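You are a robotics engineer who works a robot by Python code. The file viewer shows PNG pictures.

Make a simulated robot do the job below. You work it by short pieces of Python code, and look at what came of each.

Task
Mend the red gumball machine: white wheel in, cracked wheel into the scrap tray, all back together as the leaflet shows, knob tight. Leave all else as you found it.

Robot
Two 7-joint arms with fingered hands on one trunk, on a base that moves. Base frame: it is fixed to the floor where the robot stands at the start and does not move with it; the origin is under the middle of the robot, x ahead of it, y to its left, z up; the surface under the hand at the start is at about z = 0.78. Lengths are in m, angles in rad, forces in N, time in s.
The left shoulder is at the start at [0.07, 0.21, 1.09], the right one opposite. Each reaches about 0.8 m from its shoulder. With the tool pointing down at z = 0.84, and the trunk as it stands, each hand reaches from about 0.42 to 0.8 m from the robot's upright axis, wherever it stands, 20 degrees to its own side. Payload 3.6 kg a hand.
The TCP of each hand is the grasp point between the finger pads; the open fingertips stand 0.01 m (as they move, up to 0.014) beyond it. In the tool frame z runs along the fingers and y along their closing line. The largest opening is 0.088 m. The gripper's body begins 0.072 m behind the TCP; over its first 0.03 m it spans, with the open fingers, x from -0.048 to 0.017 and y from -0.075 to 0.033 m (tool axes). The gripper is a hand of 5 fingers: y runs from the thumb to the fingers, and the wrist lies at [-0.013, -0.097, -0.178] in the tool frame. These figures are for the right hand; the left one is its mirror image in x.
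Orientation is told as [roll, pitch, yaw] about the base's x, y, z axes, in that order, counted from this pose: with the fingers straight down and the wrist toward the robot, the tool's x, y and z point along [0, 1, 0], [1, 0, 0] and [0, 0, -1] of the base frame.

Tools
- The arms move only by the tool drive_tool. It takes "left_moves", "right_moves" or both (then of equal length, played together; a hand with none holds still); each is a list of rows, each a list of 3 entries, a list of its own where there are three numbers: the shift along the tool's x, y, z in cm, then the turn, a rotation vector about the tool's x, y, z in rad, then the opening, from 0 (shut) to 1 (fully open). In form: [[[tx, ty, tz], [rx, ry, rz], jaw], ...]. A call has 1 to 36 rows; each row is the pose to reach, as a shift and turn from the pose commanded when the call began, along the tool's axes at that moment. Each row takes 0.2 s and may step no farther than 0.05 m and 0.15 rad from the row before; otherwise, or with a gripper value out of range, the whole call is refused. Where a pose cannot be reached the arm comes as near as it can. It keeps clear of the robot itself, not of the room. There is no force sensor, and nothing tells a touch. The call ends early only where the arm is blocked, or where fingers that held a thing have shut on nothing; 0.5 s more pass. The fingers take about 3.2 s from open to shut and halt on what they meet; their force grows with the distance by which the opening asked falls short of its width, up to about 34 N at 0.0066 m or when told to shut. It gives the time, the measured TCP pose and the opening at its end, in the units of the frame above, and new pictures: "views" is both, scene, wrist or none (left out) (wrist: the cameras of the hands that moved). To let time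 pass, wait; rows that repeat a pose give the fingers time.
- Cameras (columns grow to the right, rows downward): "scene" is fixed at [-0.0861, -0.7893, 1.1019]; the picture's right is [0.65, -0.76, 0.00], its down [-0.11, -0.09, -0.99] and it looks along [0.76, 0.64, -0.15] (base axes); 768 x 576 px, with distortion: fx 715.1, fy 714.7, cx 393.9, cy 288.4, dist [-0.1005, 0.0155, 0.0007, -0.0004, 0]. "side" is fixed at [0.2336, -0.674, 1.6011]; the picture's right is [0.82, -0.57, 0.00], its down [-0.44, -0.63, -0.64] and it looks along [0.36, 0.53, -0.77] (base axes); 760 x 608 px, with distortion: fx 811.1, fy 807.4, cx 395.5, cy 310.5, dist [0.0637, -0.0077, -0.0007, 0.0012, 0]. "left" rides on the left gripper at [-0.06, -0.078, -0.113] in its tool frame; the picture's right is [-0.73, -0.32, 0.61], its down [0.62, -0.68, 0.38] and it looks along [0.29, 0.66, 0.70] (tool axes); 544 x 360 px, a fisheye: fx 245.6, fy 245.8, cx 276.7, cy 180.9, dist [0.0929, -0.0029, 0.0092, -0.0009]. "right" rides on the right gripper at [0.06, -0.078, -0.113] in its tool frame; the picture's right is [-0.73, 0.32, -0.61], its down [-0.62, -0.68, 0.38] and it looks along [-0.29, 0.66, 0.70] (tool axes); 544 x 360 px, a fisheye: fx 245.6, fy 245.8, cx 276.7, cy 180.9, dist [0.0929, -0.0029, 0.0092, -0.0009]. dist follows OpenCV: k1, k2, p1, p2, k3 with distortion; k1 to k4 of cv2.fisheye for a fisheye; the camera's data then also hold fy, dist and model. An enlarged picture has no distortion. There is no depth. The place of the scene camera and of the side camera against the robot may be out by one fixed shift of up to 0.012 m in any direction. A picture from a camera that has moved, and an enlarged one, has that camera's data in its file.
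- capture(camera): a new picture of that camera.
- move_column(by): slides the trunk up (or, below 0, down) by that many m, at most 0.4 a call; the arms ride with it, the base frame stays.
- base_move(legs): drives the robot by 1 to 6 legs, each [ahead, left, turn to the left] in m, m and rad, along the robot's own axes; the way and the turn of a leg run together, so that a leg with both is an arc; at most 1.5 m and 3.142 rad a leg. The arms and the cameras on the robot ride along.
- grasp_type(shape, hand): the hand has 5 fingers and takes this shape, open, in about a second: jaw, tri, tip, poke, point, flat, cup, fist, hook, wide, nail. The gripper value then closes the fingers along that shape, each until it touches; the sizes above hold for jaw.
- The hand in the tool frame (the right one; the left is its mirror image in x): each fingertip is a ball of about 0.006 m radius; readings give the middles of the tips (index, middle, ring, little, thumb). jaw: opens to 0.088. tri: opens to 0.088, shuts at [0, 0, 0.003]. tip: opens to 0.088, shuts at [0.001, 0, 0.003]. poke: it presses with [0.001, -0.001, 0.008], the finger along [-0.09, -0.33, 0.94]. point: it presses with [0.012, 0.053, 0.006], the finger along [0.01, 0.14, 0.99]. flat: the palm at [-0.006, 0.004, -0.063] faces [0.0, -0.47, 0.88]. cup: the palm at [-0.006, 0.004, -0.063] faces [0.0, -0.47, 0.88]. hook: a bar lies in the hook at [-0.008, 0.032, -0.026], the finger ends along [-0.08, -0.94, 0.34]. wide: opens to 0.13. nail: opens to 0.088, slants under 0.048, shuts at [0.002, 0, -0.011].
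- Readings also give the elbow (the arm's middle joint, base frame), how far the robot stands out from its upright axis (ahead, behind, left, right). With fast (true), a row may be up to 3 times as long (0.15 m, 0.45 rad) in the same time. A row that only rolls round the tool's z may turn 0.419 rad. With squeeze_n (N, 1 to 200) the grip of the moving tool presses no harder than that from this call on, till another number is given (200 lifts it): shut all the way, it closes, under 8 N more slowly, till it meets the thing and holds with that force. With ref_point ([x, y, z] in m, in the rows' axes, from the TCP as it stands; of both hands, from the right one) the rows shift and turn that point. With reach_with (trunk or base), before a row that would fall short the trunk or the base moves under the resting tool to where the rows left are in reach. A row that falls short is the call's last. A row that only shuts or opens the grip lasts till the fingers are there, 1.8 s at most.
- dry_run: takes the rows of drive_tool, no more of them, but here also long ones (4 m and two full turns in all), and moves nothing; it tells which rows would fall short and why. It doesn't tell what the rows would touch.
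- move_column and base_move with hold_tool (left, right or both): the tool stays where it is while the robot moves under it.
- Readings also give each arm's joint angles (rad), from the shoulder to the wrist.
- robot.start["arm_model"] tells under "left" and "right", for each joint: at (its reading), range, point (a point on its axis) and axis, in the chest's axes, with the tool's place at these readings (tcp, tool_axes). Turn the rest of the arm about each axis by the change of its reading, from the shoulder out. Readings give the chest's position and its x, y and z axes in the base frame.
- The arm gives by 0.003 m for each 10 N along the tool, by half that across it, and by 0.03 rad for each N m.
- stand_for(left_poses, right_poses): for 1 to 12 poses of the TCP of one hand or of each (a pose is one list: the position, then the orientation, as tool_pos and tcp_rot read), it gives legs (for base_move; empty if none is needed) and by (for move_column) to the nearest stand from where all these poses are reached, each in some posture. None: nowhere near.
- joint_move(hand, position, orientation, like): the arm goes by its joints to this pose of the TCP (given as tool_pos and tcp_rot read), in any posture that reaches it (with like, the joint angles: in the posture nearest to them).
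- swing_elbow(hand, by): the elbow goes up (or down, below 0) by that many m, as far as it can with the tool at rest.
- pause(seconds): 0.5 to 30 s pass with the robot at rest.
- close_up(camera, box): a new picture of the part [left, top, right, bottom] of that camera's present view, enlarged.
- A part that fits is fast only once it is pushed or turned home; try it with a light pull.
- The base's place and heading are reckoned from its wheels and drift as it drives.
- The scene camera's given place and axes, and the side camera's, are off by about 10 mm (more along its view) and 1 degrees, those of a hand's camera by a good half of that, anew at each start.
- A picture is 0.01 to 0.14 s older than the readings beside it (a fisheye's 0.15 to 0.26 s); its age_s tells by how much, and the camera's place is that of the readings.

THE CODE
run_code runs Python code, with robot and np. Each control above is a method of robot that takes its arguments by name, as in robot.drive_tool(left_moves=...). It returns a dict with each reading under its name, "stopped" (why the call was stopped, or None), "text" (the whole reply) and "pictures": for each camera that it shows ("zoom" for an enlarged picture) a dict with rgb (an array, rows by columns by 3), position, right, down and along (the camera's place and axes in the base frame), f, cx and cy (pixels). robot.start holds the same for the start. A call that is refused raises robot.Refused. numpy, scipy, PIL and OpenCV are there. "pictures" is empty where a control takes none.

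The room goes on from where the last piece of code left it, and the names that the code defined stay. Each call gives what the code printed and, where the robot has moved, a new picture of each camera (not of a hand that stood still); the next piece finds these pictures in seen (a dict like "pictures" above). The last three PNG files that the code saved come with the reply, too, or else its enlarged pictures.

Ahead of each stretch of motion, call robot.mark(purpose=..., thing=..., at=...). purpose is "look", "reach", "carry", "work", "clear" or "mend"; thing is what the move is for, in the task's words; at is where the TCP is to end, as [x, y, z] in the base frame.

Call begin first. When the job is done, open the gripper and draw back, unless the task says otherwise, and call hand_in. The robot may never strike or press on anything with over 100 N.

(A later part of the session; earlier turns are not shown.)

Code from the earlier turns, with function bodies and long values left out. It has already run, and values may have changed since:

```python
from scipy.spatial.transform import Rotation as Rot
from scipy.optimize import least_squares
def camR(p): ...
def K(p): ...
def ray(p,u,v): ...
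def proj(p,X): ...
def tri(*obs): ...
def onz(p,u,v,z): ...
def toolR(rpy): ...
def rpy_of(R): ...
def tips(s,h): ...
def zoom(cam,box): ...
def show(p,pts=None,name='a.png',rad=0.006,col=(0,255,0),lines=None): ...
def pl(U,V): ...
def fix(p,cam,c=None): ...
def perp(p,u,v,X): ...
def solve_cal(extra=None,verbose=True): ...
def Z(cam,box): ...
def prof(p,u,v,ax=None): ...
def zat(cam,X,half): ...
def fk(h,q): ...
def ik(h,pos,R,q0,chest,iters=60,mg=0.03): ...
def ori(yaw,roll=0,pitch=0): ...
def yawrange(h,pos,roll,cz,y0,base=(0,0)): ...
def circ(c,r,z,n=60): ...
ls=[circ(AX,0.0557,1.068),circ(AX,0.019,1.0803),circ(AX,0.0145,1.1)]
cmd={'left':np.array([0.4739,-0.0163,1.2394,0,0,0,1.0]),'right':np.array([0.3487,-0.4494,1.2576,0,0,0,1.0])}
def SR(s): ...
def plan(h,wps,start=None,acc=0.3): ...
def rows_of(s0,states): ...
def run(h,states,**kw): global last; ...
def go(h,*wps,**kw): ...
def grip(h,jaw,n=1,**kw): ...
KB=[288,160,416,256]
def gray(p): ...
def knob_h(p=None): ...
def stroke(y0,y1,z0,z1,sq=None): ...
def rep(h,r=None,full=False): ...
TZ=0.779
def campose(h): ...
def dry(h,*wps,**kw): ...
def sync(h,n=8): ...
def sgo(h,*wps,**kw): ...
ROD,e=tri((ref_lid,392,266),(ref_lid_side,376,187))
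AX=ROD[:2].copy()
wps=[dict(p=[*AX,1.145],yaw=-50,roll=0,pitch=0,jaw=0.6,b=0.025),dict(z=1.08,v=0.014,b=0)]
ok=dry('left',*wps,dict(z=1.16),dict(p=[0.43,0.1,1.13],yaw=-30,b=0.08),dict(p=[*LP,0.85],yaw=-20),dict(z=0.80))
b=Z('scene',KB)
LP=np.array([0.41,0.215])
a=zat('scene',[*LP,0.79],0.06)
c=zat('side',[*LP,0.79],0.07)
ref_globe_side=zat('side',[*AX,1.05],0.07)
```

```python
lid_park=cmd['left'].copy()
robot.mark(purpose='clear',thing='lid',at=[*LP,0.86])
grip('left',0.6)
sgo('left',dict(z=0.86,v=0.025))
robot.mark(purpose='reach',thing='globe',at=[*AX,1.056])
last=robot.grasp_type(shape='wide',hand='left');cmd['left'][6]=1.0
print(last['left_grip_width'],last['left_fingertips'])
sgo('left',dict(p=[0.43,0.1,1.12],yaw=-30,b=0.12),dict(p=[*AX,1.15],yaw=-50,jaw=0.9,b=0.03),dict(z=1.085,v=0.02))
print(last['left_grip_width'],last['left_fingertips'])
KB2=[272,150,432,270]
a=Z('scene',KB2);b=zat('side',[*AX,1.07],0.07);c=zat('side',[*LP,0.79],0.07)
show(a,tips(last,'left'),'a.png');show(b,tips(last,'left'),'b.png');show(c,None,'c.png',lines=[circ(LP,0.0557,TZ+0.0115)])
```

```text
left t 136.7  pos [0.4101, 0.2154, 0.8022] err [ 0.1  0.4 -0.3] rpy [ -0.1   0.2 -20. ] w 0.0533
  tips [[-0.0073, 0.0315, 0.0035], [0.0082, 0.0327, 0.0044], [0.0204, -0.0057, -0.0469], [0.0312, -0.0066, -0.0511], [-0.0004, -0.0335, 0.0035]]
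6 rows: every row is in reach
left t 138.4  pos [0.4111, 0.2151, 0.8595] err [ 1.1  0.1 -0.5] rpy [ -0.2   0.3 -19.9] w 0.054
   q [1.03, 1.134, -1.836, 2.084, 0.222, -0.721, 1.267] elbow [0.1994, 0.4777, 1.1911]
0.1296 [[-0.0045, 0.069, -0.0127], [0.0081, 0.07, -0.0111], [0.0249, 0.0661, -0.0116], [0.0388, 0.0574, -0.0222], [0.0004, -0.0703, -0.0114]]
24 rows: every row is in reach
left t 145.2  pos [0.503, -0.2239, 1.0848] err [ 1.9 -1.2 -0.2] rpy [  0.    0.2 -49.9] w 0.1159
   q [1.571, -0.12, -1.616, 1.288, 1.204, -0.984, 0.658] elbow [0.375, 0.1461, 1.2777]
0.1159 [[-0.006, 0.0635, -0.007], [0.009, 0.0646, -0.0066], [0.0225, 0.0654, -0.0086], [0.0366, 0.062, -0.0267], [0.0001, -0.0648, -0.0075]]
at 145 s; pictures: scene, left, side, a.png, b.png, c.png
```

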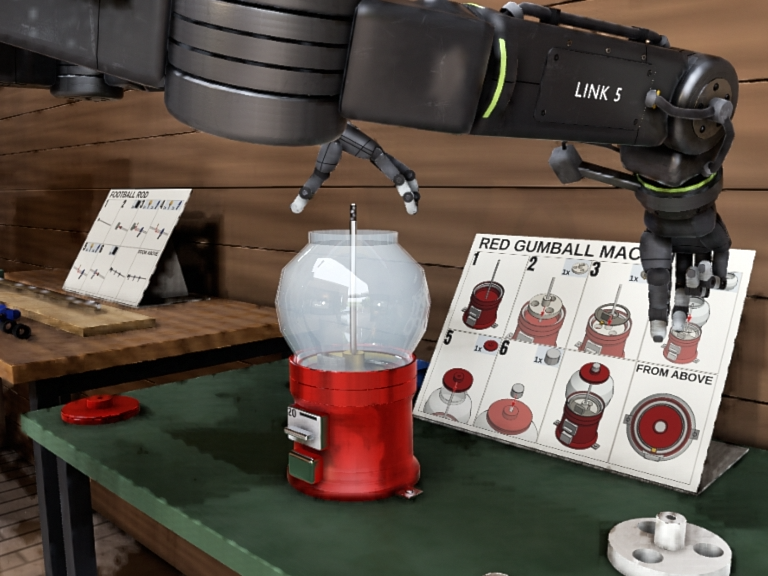

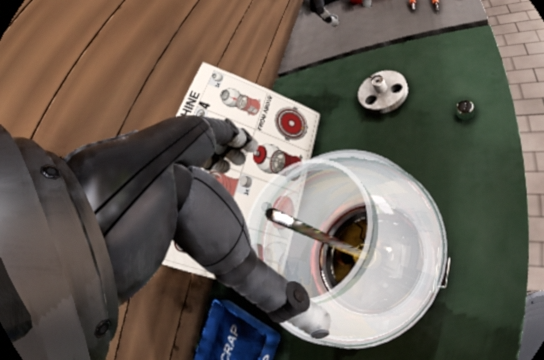

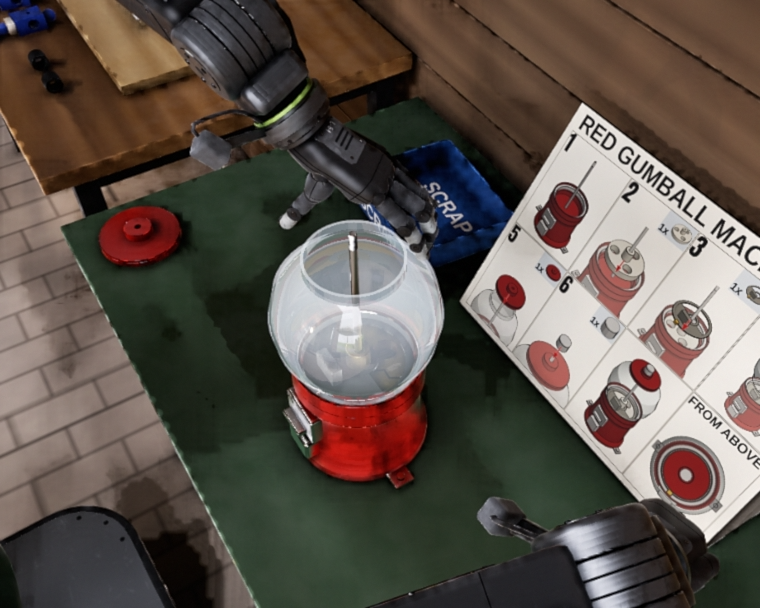

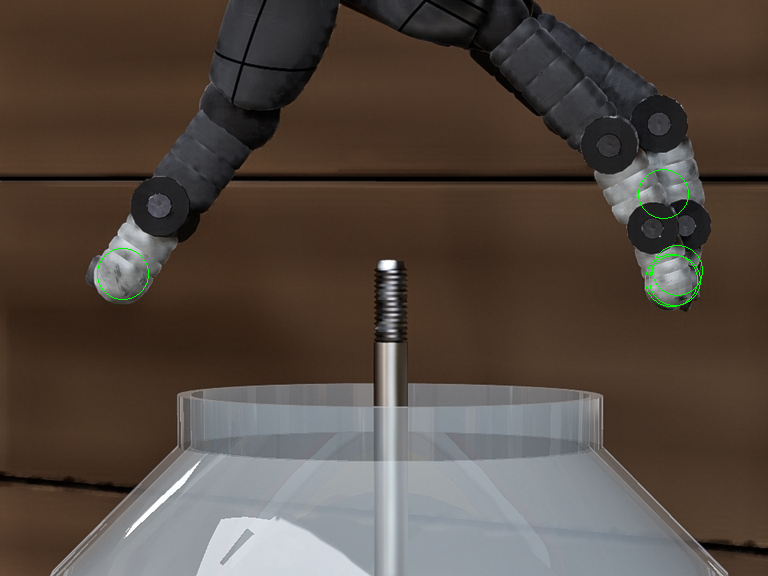

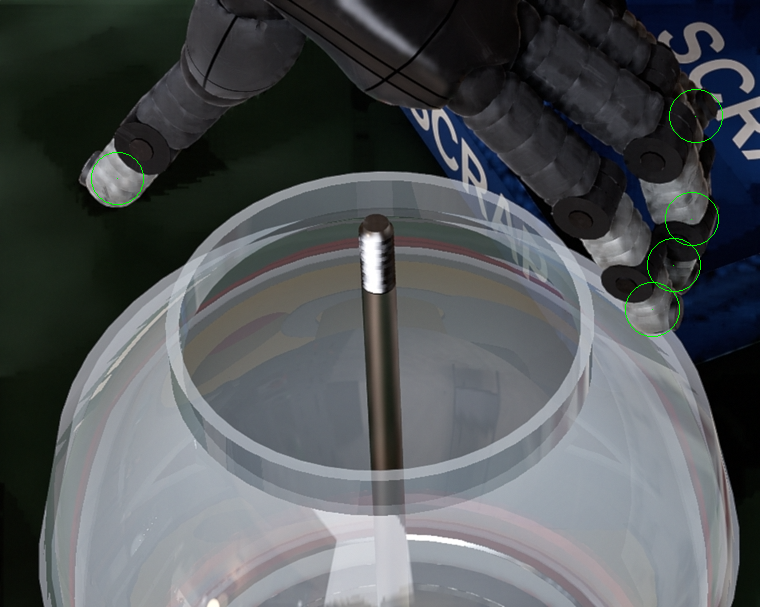

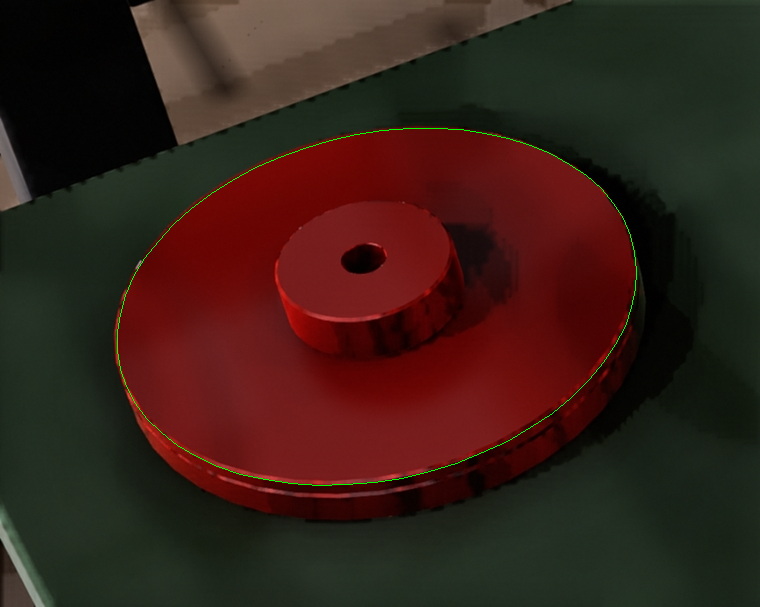

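```python
Rl=SR(cmd['left']);GO=(-0.003*Rl[:,0]-0.0012*Rl[:,1])[:2]
sgo('left',dict(p=[*(AX+GO),1.0553],jaw=0.88,v=0.012))
grip('left',0.5,squeeze_n=200)
globe_grasp=cmd['left'].copy()
a=Z('scene',KB2);show(a,None,'a.png')
GP=np.array([0.43,-0.005])
robot.mark(purpose='carry',thing='globe',at=[*GP,0.925])
sgo('left',dict(z=1.0753,v=0.006))
print(last['left_fingertips'])
b=Z('scene',KB2);show(b,None,'b.png',lines=[circ(AX,0.0497,1.0847)])
c=Z('scene',[272,300,432,420]);show(c,None,'c.png')
```

```text
6 rows: every row is in reach
left t 146.8  pos [0.4988, -0.2233, 1.056] err [0.8 0.4 0.7] rpy [  0.    0.3 -49.9] w 0.1163
   q [1.48, -0.124, -1.602, 1.29, 1.108, -0.988, 0.667] elbow [0.3714, 0.142, 1.2524]
left t 148.2  pos [0.4985, -0.2236, 1.0589] err [0.5 0.1 3.6] rpy [ -0.1  -0.4 -50.2] w 0.0911
  tips [[-0.0056, 0.0543, -0.0002], [0.0092, 0.0503, 0.0025], [0.0231, 0.0467, 0.0002], [0.036, 0.0444, -0.0137], [0.0002, -0.0543, -0.0002]]
7 rows: every row is in reach
left t 150.2 stopped in row 7 (left hand): the held thing left the tool; the commanded pose is now the measured one pos [0.5, -0.2221, 1.077] err [2.  1.6 1.7] rpy [ -0.2   0.1 -50. ] w 0.0654
time_s: 150.2
left_tool_pos: [0.5, -0.2221, 1.077]
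left_tcp_rot: [-0.003, 0.002, -0.873]
left_grip_width: 0.0654
left_shape: wide
left_fingertips: [[-0.005, 0.0422, 0.0015], [0.0095, 0.037, 0.0039], [0.023, 0.039, 0.0002], [0.036, 0.0389, -0.0118], [0.0005, -0.0413, 0.0028]]
left_joint angles: [1.51, -0.115, -1.571, 1.306, 1.131, -1.019, 0.658]
left_elbow: [0.3722, 0.1439, 1.2604]
right_tool_pos: [0.5221, -0.5704, 1.0006]
right_tcp_rot: [-0.002, 0.005, 0.175]
right_grip_width: 0.0439
right_shape: tri
right_fingertips: [[0.0068, 0.0279, 0.0046], [-0.0066, 0.0279, 0.0038], [-0.0214, -0.0061, -0.0459], [-0.0292, -0.0065, -0.0523], [-0.0003, -0.0293, 0.0022]]
right_joint angles: [0.506, 1.208, -0.375, 1.148, 1.524, -1.004, -0.531]
right_elbow: [0.1516, -0.4935, 1.1877]
left joints allow a turn about the tool's z of: [1.047, -0.873]
trunk travel left (down, up): [-0.815, 0.125]
robot x, y, heading: [0.002, 0.0011, -0.003]
stands out: [0.58, 0.267, 0.267, 0.65]
chest position: [0.0037, -0.0029, 1.2798]
chest axes: [[1.0, 0.0002, -0.0035], [-0.0002, 1.0, 0.0022], [0.0035, -0.0022, 1.0]]
stopped in row 7 (left hand): the held thing left the tool; the commanded pose is now the measured one
Traceback (most recent call last):
  File "code33", line 9, in <module>
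    sgo('left',dict(z=1.0753,v=0.006))
    ~~~^^^^^^^^^^^^^^^^^^^^^^^^^^^^^^^
  File "code27", line 16, in sgo
    r=go(h,*wps,**kw);print('   q',r[h+'_joint angles'],'elbow',r[h+'_elbow']);return r
  File "code18", line 51, in go
    def go(h,*wps,**kw): return run(h,plan(h,wps),**kw)
                                ~~~^^^^^^^^^^^^^^^^^^^^
  File "code18", line 49, in run
    rep(h);print(r['text']);raise RuntimeError('stopped')
                            ^^^^^^^^^^^^^^^^^^^^^^^^^^^^^
RuntimeError: stopped
at 150 s; pictures: scene, left, side, a.png
```

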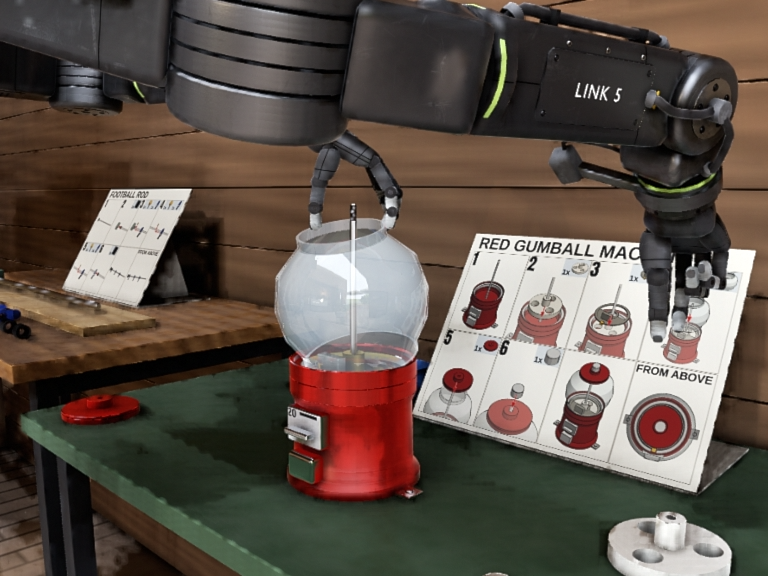

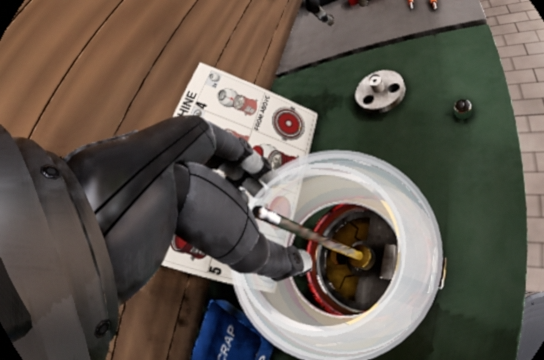

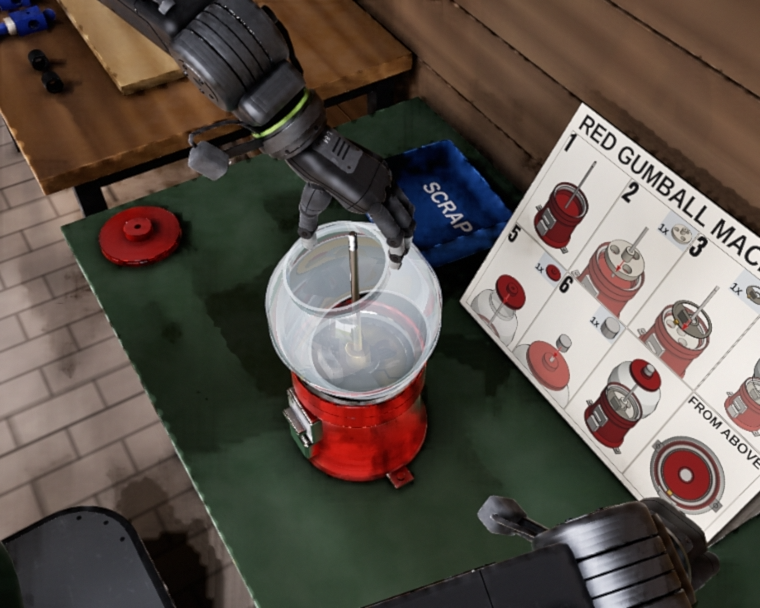

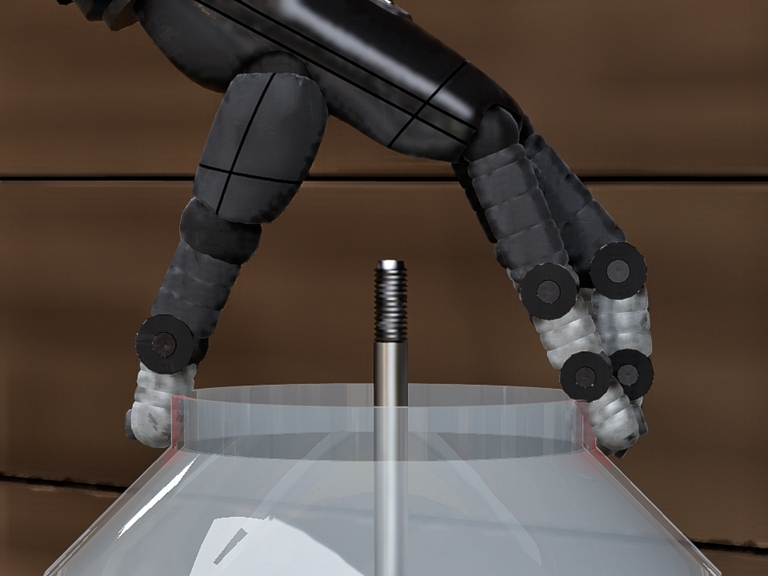

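```python
cmd['left']=np.r_[last['left_tool_pos'],np.degrees(last['left_tcp_rot']),0.5];sync('left')
a=Z('scene',[230,180,470,390]);b=zat('side',[*AX,1.01],0.11);c=zat('left',[0.49,-0.23,1.02],0.09)
show(a,tips(last,'left'),'a.png');show(b,tips(last,'left'),'b.png');show(c,tips(last,'left'),'c.png')
```

```text
sync left [  0.4986  -0.2233   1.0764  -0.0289  -0.0402 -50.0276] change [-0.0014 -0.0012 -0.0006  0.143  -0.1548 -0.0083] rms 0.27
at 150 s; pictures: scene, side, a.png, b.png, c.png
```

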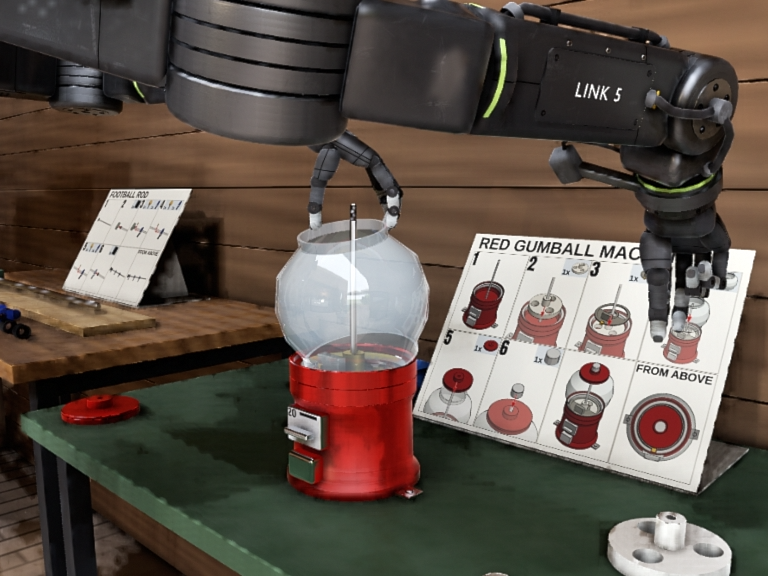

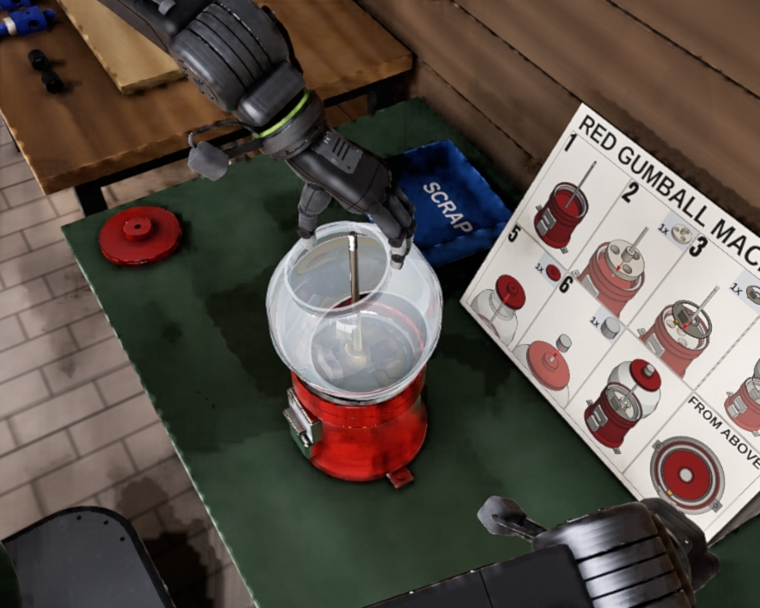

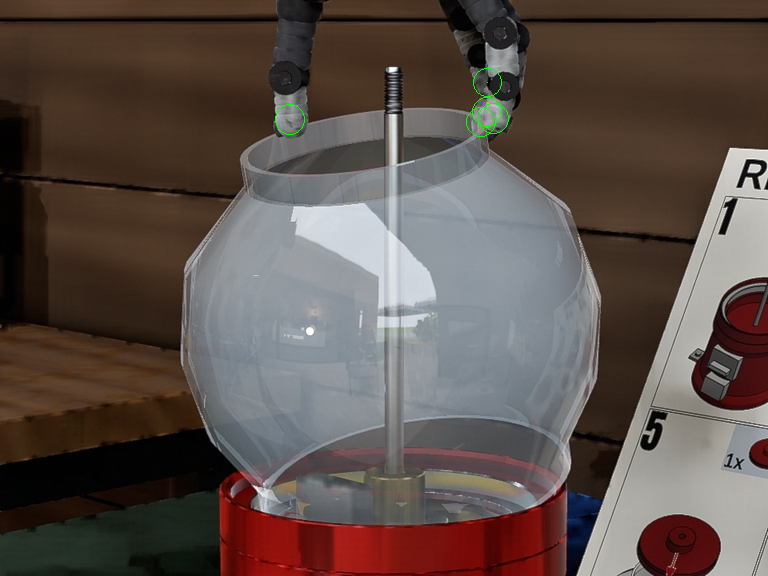

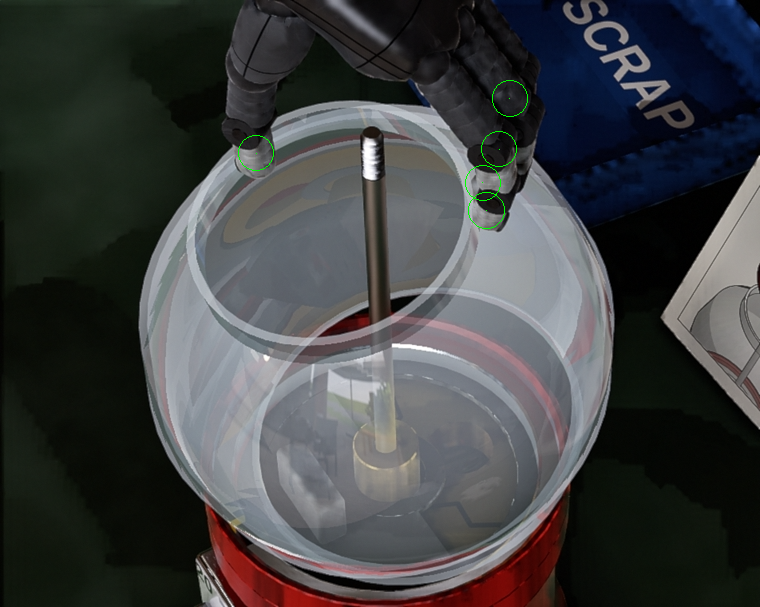

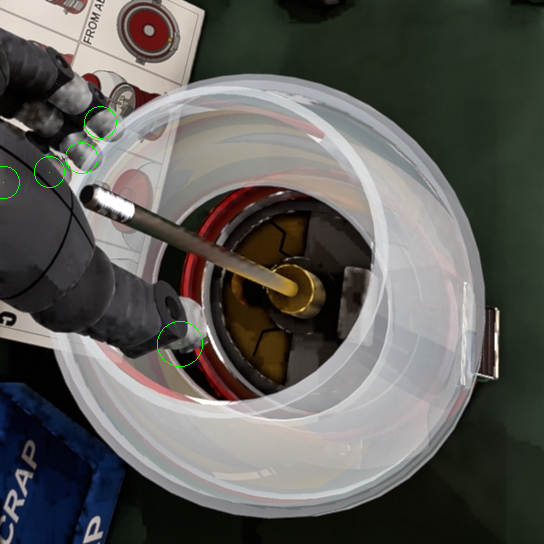

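```python
def ringpts(x,r,dz,n=360):
    R=Rot.from_rotvec([x[3],x[4],0]).as_matrix(); a_=np.linspace(0,2*np.pi,n+1)
    return x[:3]+np.c_[r*np.cos(a_),r*np.sin(a_),np.full(n+1,dz)]@R.T
def segdist(P,q):
    A=P[:-1];B=P[1:];d=B-A;t=np.clip(((q-A)*d).sum(1)/np.maximum((d*d).sum(1),1e-12),0,1);e=q-(A+t[:,None]*d);D_=np.linalg.norm(e,axis=1);i=D_.argmin()
    return D_[i]*np.sign(d[i,0]*e[i,1]-d[i,1]*e[i,0])
def fitrings(obs,x0,prior=0.0):
    def f(x):
        out=[]
        for p,r,dz,uvs in obs:
            if callable(r): r=r(x)
            if callable(dz): dz=dz(x)
            P=proj(p,ringpts(x,r,dz)); s=np.linalg.norm(x0[:3]-p['position'])/p['f']*1000
            out+=[segdist(P,np.array(q,float))*s for q in uvs]
        return np.r_[out,prior*x[3:5]]
    s=least_squares(f,np.array(x0,float),x_scale=0.01,loss='soft_l1',f_scale=0.4);print('fit',s.x,'tilt deg',np.degrees(s.x[3:5]),'rms mm',round(np.std(s.fun),2));return s.x
obs=[(a,0.0497,0,[(240,161),(300,174),(350,173),(430,154),(430,108),(340,119),(480,122)]),
     (b,0.0497,0,[(187,250),(320,345),(230,312),(420,305),(470,200),(330,112),(250,135)]),
     (b,0.0625,lambda x:x[5],[(420,302),(572,440),(260,440),(520,340),(320,340)]),
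     (a,0.0625,lambda x:x[5],[(480,417),(350,439),(560,448),(300,460)])]
gx=fitrings(obs,np.array([0.48,-0.22,1.07,0,-0.25,-0.155]))
for p,n in((a,'a'),(b,'b'),(c,'c')): show(p,None,n+'.png',lines=[ringpts(gx,0.0497,0),ringpts(gx,0.0625,gx[5]),ringpts(gx,0.0878,-0.079)])
B=ringpts(gx,0.0655,gx[5]);print('bottom centre',B[:-1].mean(0),'low',B[B[:,2].argmin()],'high',B[B[:,2].argmax()])
```

```text
fit [ 0.4811 -0.2247  1.0668  0.0067 -0.2194 -0.1464] tilt deg [  0.3839 -12.5687] rms mm 1.05
bottom centre [ 0.5129 -0.2237  0.9239] low [ 0.449  -0.2259  0.9096] high [ 0.5768 -0.2215  0.9382]
at 150 s; pictures: a.png, b.png, c.png
```

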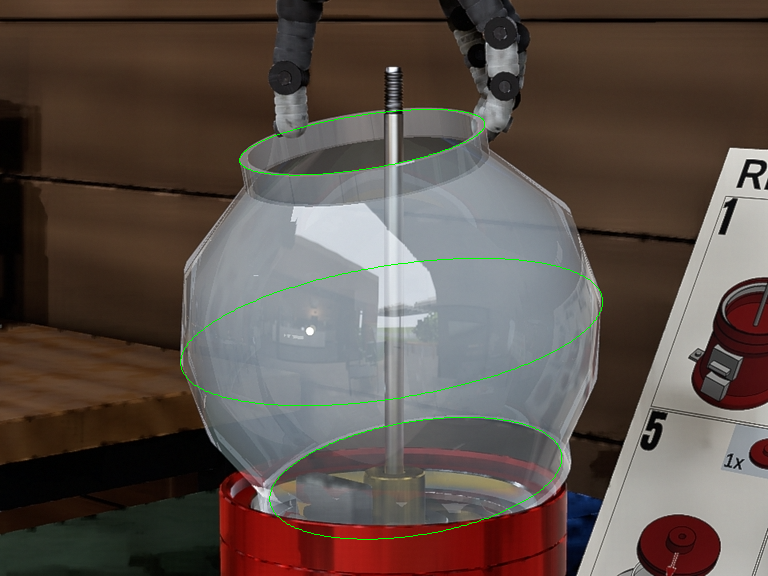

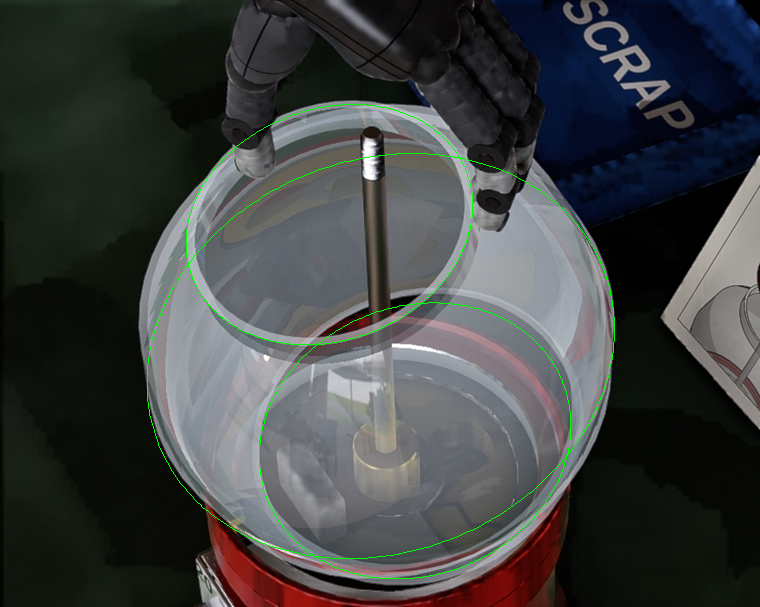

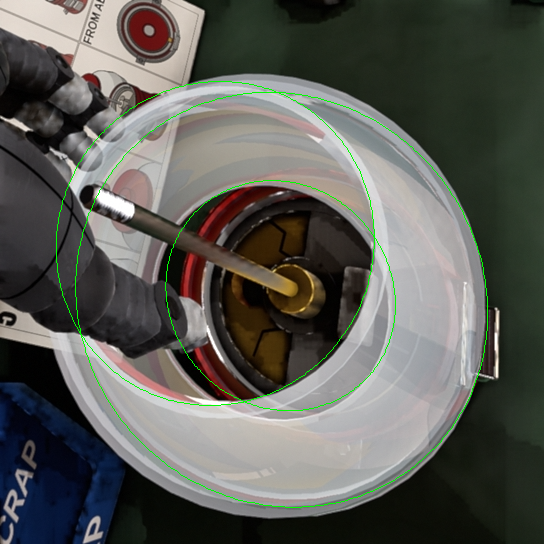

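```python
robot.mark(purpose='mend',thing='globe',at=[0.475,-0.165,1.14])
sgo('left',dict(jaw=0.62,d=[0.002,-0.002,0.004],v=0.004,b=0.001),dict(z=1.125,v=0.02,b=0.012),dict(p=[0.475,-0.165,1.14],yaw=-75,roll=0,pitch=-8))
last=robot.grasp_type(shape='tri',hand='left');cmd['left'][6]=1.0
a=Z('scene',[230,180,470,390]);b=zat('side',[0.485,-0.223,1.06],0.06);c=Z('scene',[280,190,408,286])
for p,n in((a,'a'),(b,'b'),(c,'c')): show(p,None,n+'.png',lines=[ringpts(gx,0.0497,0)])
```

```text
11 rows: every row is in reach
left t 153.2  pos [0.4755, -0.1646, 1.14] err [0.5 0.4 0. ] rpy [  0.   -8.  -74.8] w 0.0807
   q [1.513, 0.183, -1.412, 1.599, 1.428, -0.937, 0.122] elbow [0.3782, 0.2389, 1.2594]
at 154 s; pictures: scene, left, side, a.png, b.png, c.png
```

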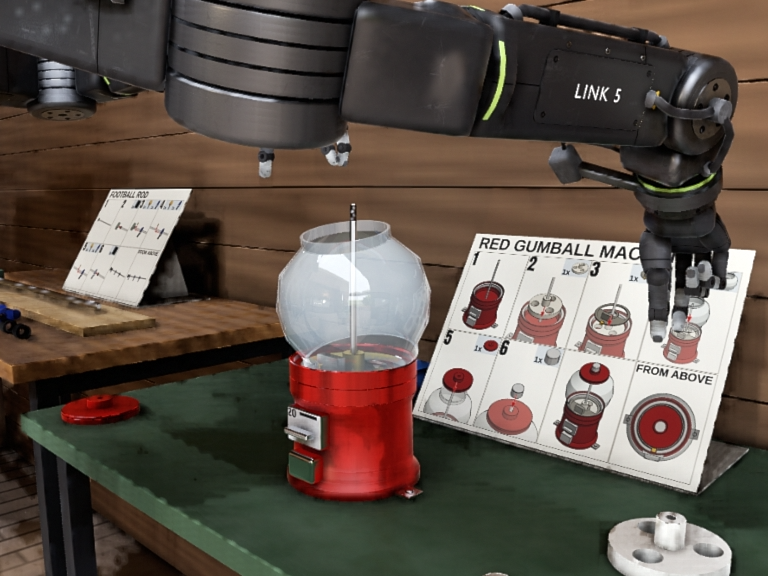

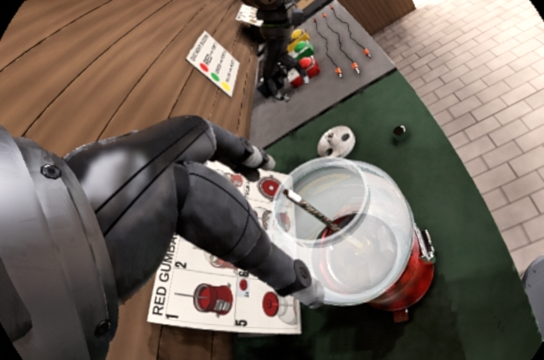

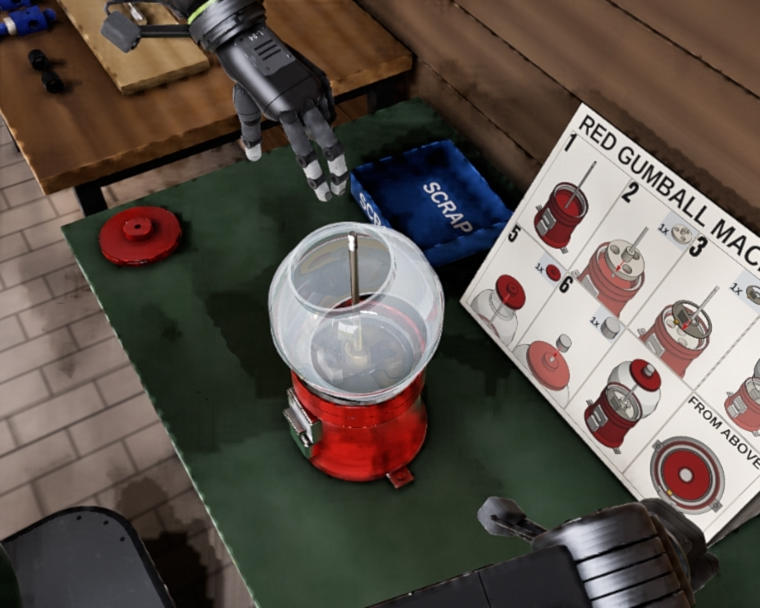

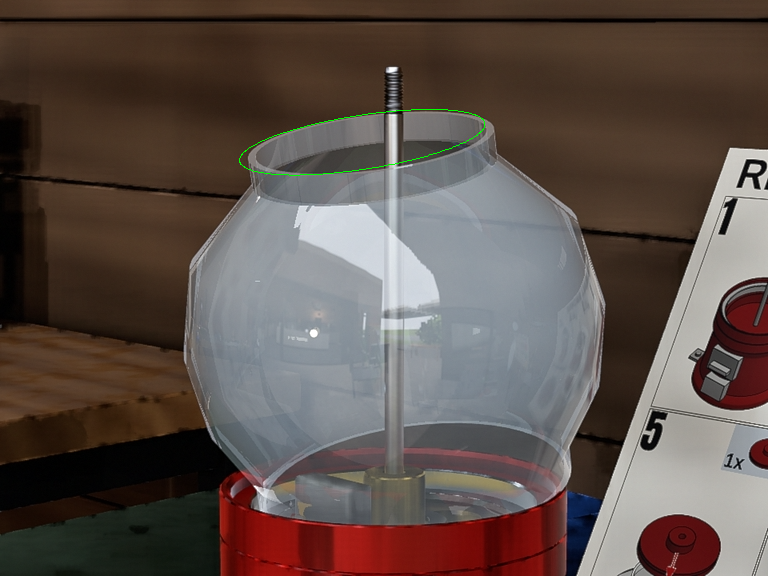

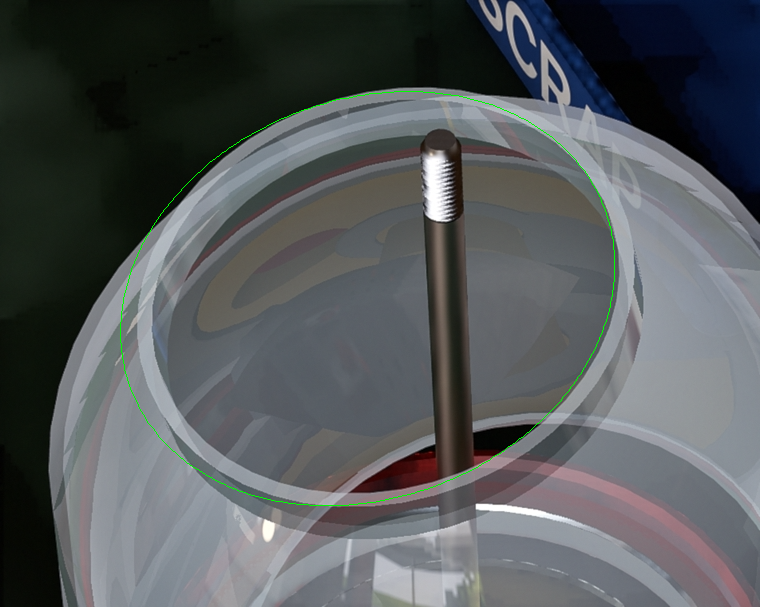

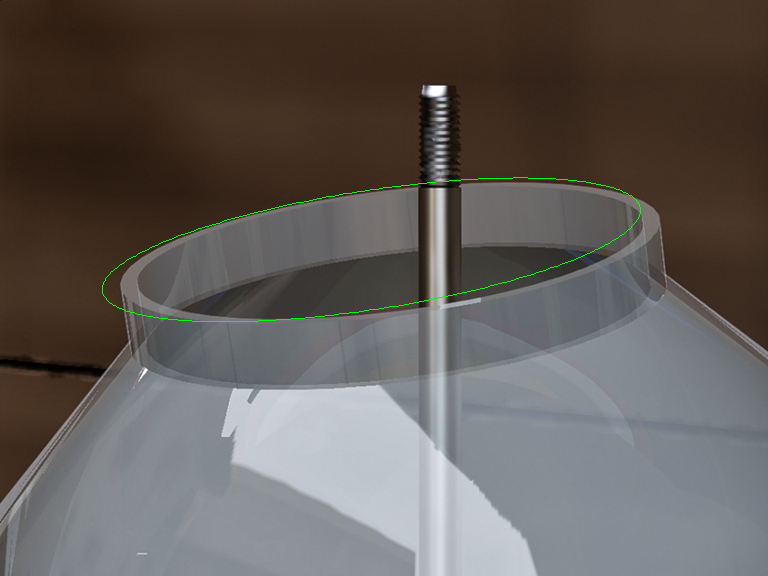

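```python
obs=[(c,0.0497,0,[(121,286),(659,218),(270,321),(520,182),(300,204),(480,300),(590,268),(180,240)]),
     (b,0.0497,0,[(138,325),(632,262),(420,87),(350,506),(235,150),(560,415),(200,450),(575,140)])]
gx=fitrings(obs,gx[:5])
for p,n in((b,'b'),(c,'c')): show(p,None,n+'.png',lines=[ringpts(gx,0.0497,0),ringpts(gx,0.0467,0)])
ALPHA=13
def hand_state(h,g,jaw=None,dep=0.0068,rad=0.0482):
    # g: neck-top centre xyz, roll, pitch, yaw (deg), jaw
    Rg=Rot.from_euler('xyz',np.radians([g[3],g[4],0])).as_matrix()@Rot.from_euler('z',np.radians(g[5])).as_matrix()
    s=1 if h=='left' else -1
    Rh=ori(-90*s,0,-ALPHA); p=np.array([0,s*rad,-dep])-0.003*Rh[:,2]
    return np.r_[g[:3]+Rg@p,np.degrees(rpy_of(Rg@Rh)),g[6] if jaw is None else jaw]
def W(s,**k): return dict(p=s[:3],roll=s[3],pitch=s[4],yaw=s[5],jaw=s[6],**k)
def pad(A,n): return np.vstack([A]+[A[-1:]]*(n-len(A)))
def dry2(SL,SRr):
    n=len(SL);ix=np.linspace(0,n-1,min(n,36)).astype(int)
    t=robot.dry_run(left_moves=rows_of(cmd['left'],SL[ix]),right_moves=rows_of(cmd['right'],SRr[ix]))['text']
    t='\n'.join(l for l in t.split('\n') if 'fingertips at' not in l);print(n,'rows:',t);return t.startswith('every row')
def run2(SL,SRr,**kw):
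    global last
    if not dry2(SL,SRr): raise RuntimeError('not in reach; nothing moved')
    for i in range(0,len(SL),36):
        r=robot.drive_tool(left_moves=rows_of(cmd['left'],SL[i:i+36]),right_moves=rows_of(cmd['right'],SRr[i:i+36]),**kw);last=r
        cmd['left']=SL[i:i+36][-1].copy();cmd['right']=SRr[i:i+36][-1].copy()
        if r['stopped'] or max(np.linalg.norm(np.array(r[h+'_tool_pos'])-cmd[h][:3]) for h in cmd)>0.008: print(r['text']);raise RuntimeError('stopped')
    for h in cmd: rep(h,full=True);print('   tips',[r[h+'_fingertips'][i] for i in(0,1,4)])
def gplan(g0,*wps):
    G=plan('left',wps,start=g0);return G,np.array([hand_state('left',g) for g in G]),np.array([hand_state('right',g) for g in G])
g0=np.r_[gx[:3],np.degrees(gx[3:5]),0,0.22]
up=Rot.from_rotvec([gx[3],gx[4],0]).as_matrix()[:,2]
def approach(g0,up,hgt=0.014):
    gA=g0.copy();gA[:3]+=0.075*up;gB=g0.copy();gB[:3]+=hgt*up
    SRr=plan('right',[dict(p=[0.50,-0.43,1.13],yaw=55,jaw=0.3,b=0.06),W(hand_state('right',gA),b=0.015),W(hand_state('right',gB),v=0.012)])
    SL=plan('left',[W(hand_state('left',gA),b=0.003),W(hand_state('left',gB),v=0.012)])
    n=max(len(SL),len(SRr));return pad(SL,n),pad(SRr,n)
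SL,SRr=approach(g0,up);dry2(SL,SRr)
GP=np.array([0.43,0.055])
G,L2,R2=gplan(g0,dict(p=[*AX,1.10],roll=0,pitch=0,v=0.01),dict(z=1.275,b=0.01),dict(xy=GP,b=0.05),dict(z=0.93))
dry2(np.vstack([SL,L2]),np.vstack([SRr,R2]))
print(hand_state('left',g0),hand_state('right',g0))
```

```text
fit [ 0.4848 -0.2254  1.0663  0.0263 -0.2092] tilt deg [  1.5052 -11.9882] rms mm 0.3
22 rows: every row is in reach
51 rows: every row is in reach
[  0.4854  -0.1765   1.0638  12.2263 -11.2408 -92.4187   0.22  ] [  0.4859  -0.2742   1.0613 -12.3709 -14.1822  93.076    0.22  ]
at 154 s; pictures: scene, side, b.png, c.png
```

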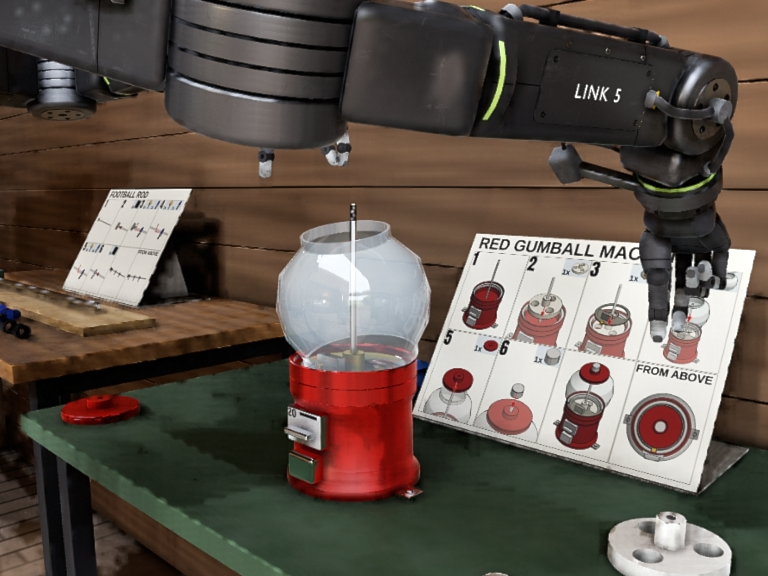

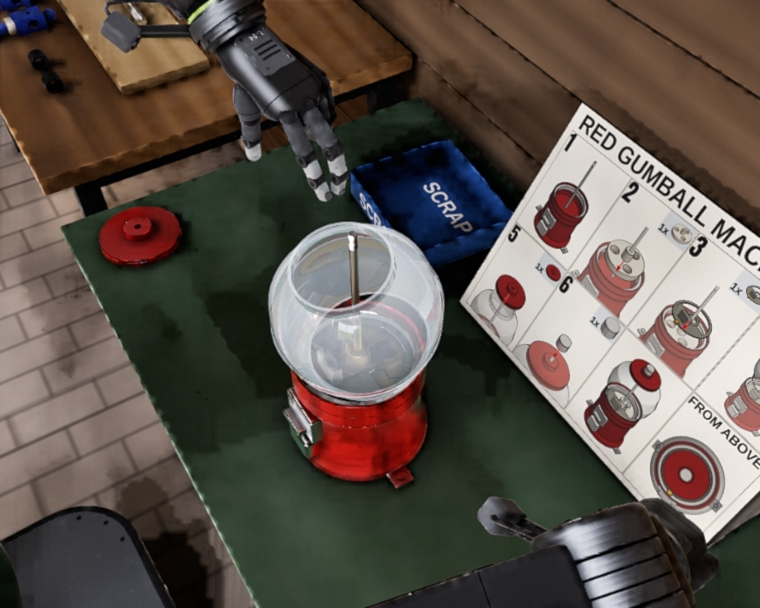

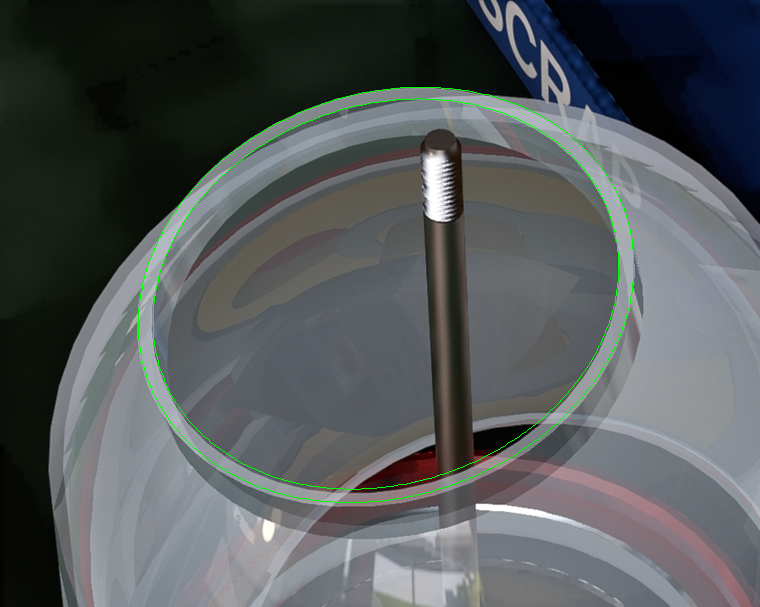

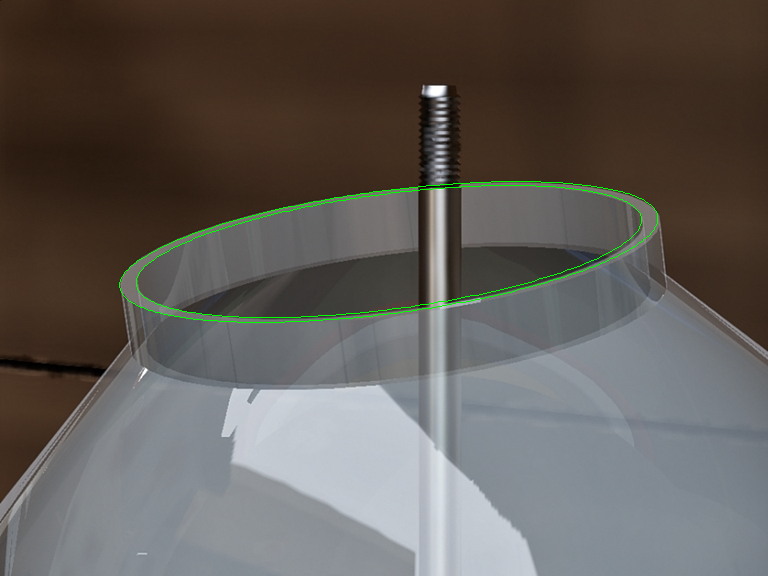

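```python
robot.mark(purpose='reach',thing='globe',at=hand_state('left',g0)[:3].tolist())
SL,SRr=approach(g0,up,0.016)
run2(SL,SRr)
def both_tips(): return np.vstack([tips(last,h)[[0,1,4]] for h in cmd])
a=Z('scene',[264,140,424,260]);b=zat('left',cmd['left'][:3]-[0,0,0.01],0.04);c=zat('right',cmd['right'][:3]-[0,0,0.01],0.04)
for p,n in((a,'a'),(b,'b'),(c,'c')): show(p,both_tips(),n+'.png',lines=[ringpts(gx,0.0497,0),ringpts(gx,0.0467,0)])
```

```text
22 rows: every row is in reach
left t 159.1  pos [0.4819, -0.1775, 1.0806] err [-0.2 -0.6  1.2] rpy [ 12.1 -11.2 -92.4] w 0.0177 q [1.365, 0.173, -1.457, 1.56, 1.382, -0.778, -0.3] elbow [0.3736, 0.2322, 1.2213] chest [0.0034, -0.0018, 1.2789]
   tips [[-0.0067, 0.0133, 0.0022], [0.0077, 0.0113, 0.0023], [-0.0004, -0.0074, -0.0002]]
right t 159.1  pos [0.4829, -0.274, 1.0768] err [ 0.3  0.6 -0.1] rpy [-12.3 -14.   92.8] w 0.0193 q [0.831, 1.201, -0.801, 1.677, 2.145, -1.216, -1.417] elbow [0.178, -0.4897, 1.2065] chest [0.0034, -0.0018, 1.2789]
   tips [[0.0081, 0.0159, 0.0037], [-0.0075, 0.0157, 0.0029], [0.0003, -0.0172, 0.0031]]
at 159 s; pictures: scene, right, left, side, a.png, b.png, c.png
```

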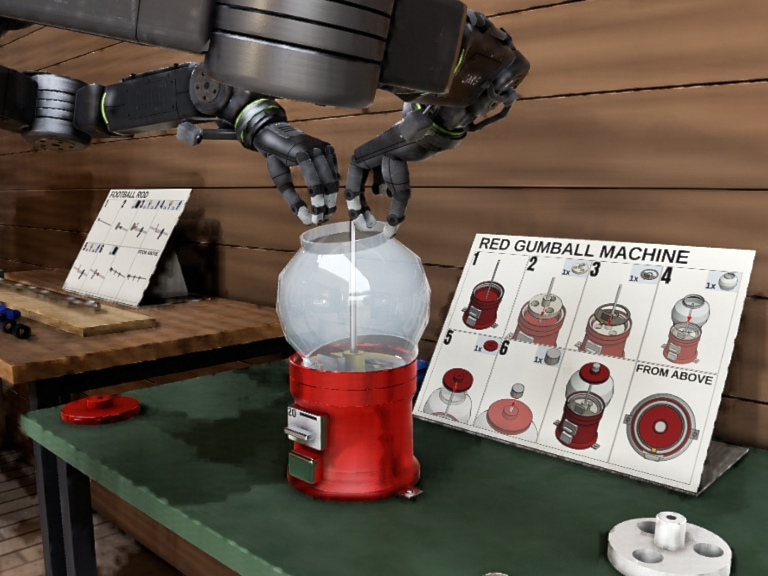

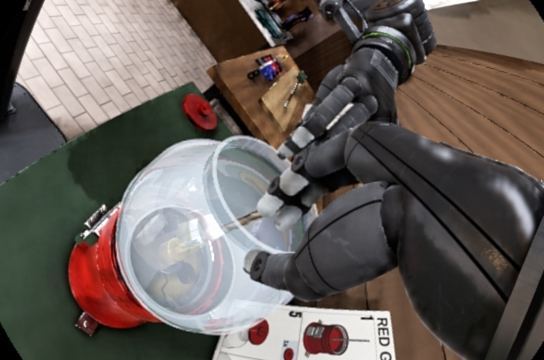

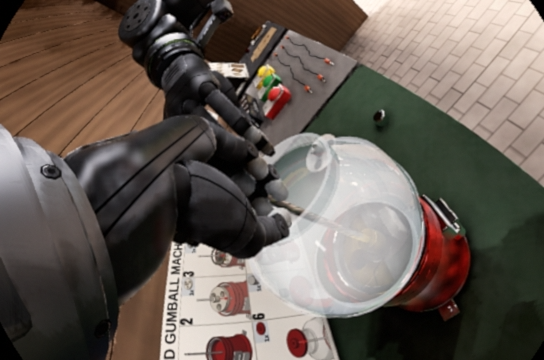

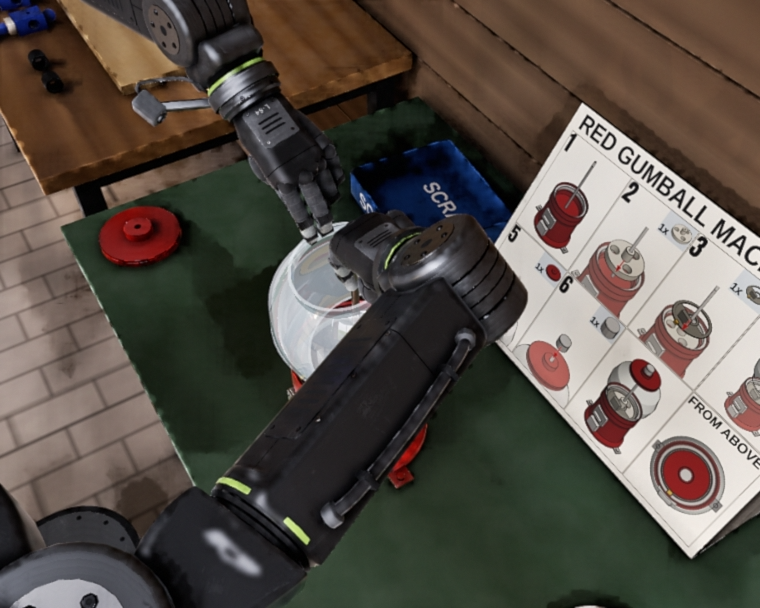

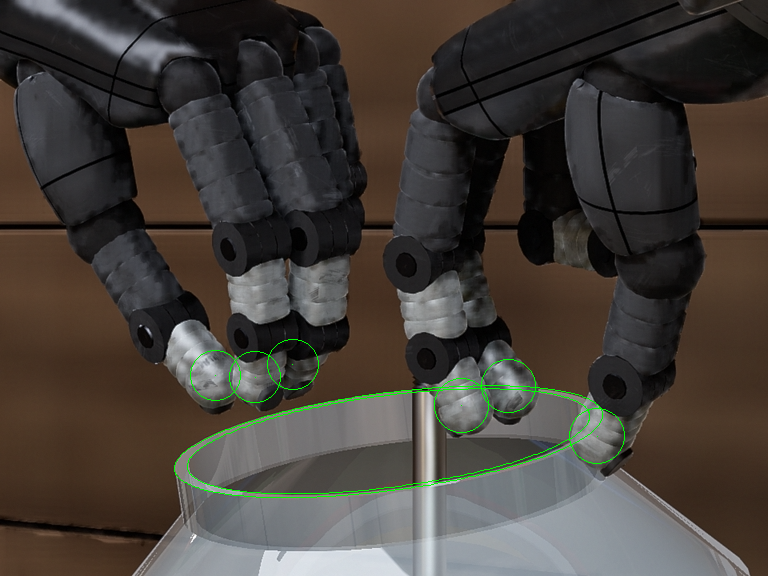

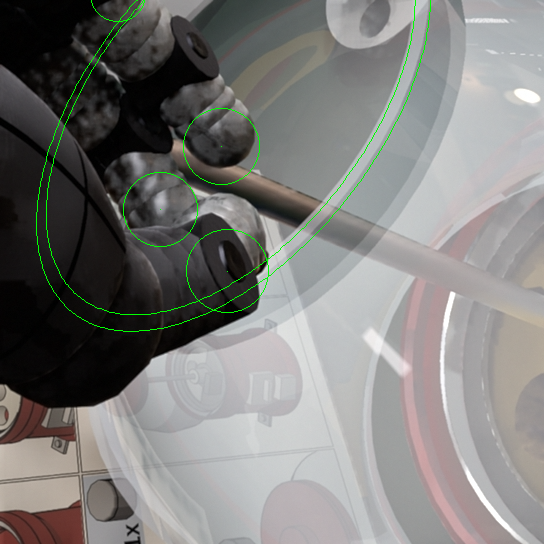

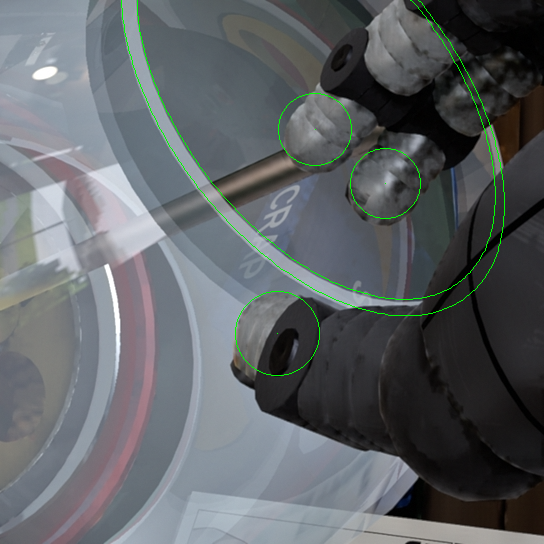

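```python
grip('left',0.27)
b=zat('left',cmd['left'][:3]-[0,0,0.01],0.04);show(b,both_tips(),'b.png',lines=[ringpts(gx,0.0497,0),ringpts(gx,0.0467,0)])
```

```text
left t 159.7  pos [0.4819, -0.1775, 1.0807] err [-0.2 -0.6  1.3] rpy [ 12.1 -11.2 -92.4] w 0.0228
  tips [[-0.0077, 0.0179, 0.0043], [0.0068, 0.0175, 0.0032], [0.0213, -0.0061, -0.0478], [0.0306, -0.0069, -0.0517], [0.0001, -0.0183, 0.0013]]
at 160 s; pictures: scene, left, side, b.png
```

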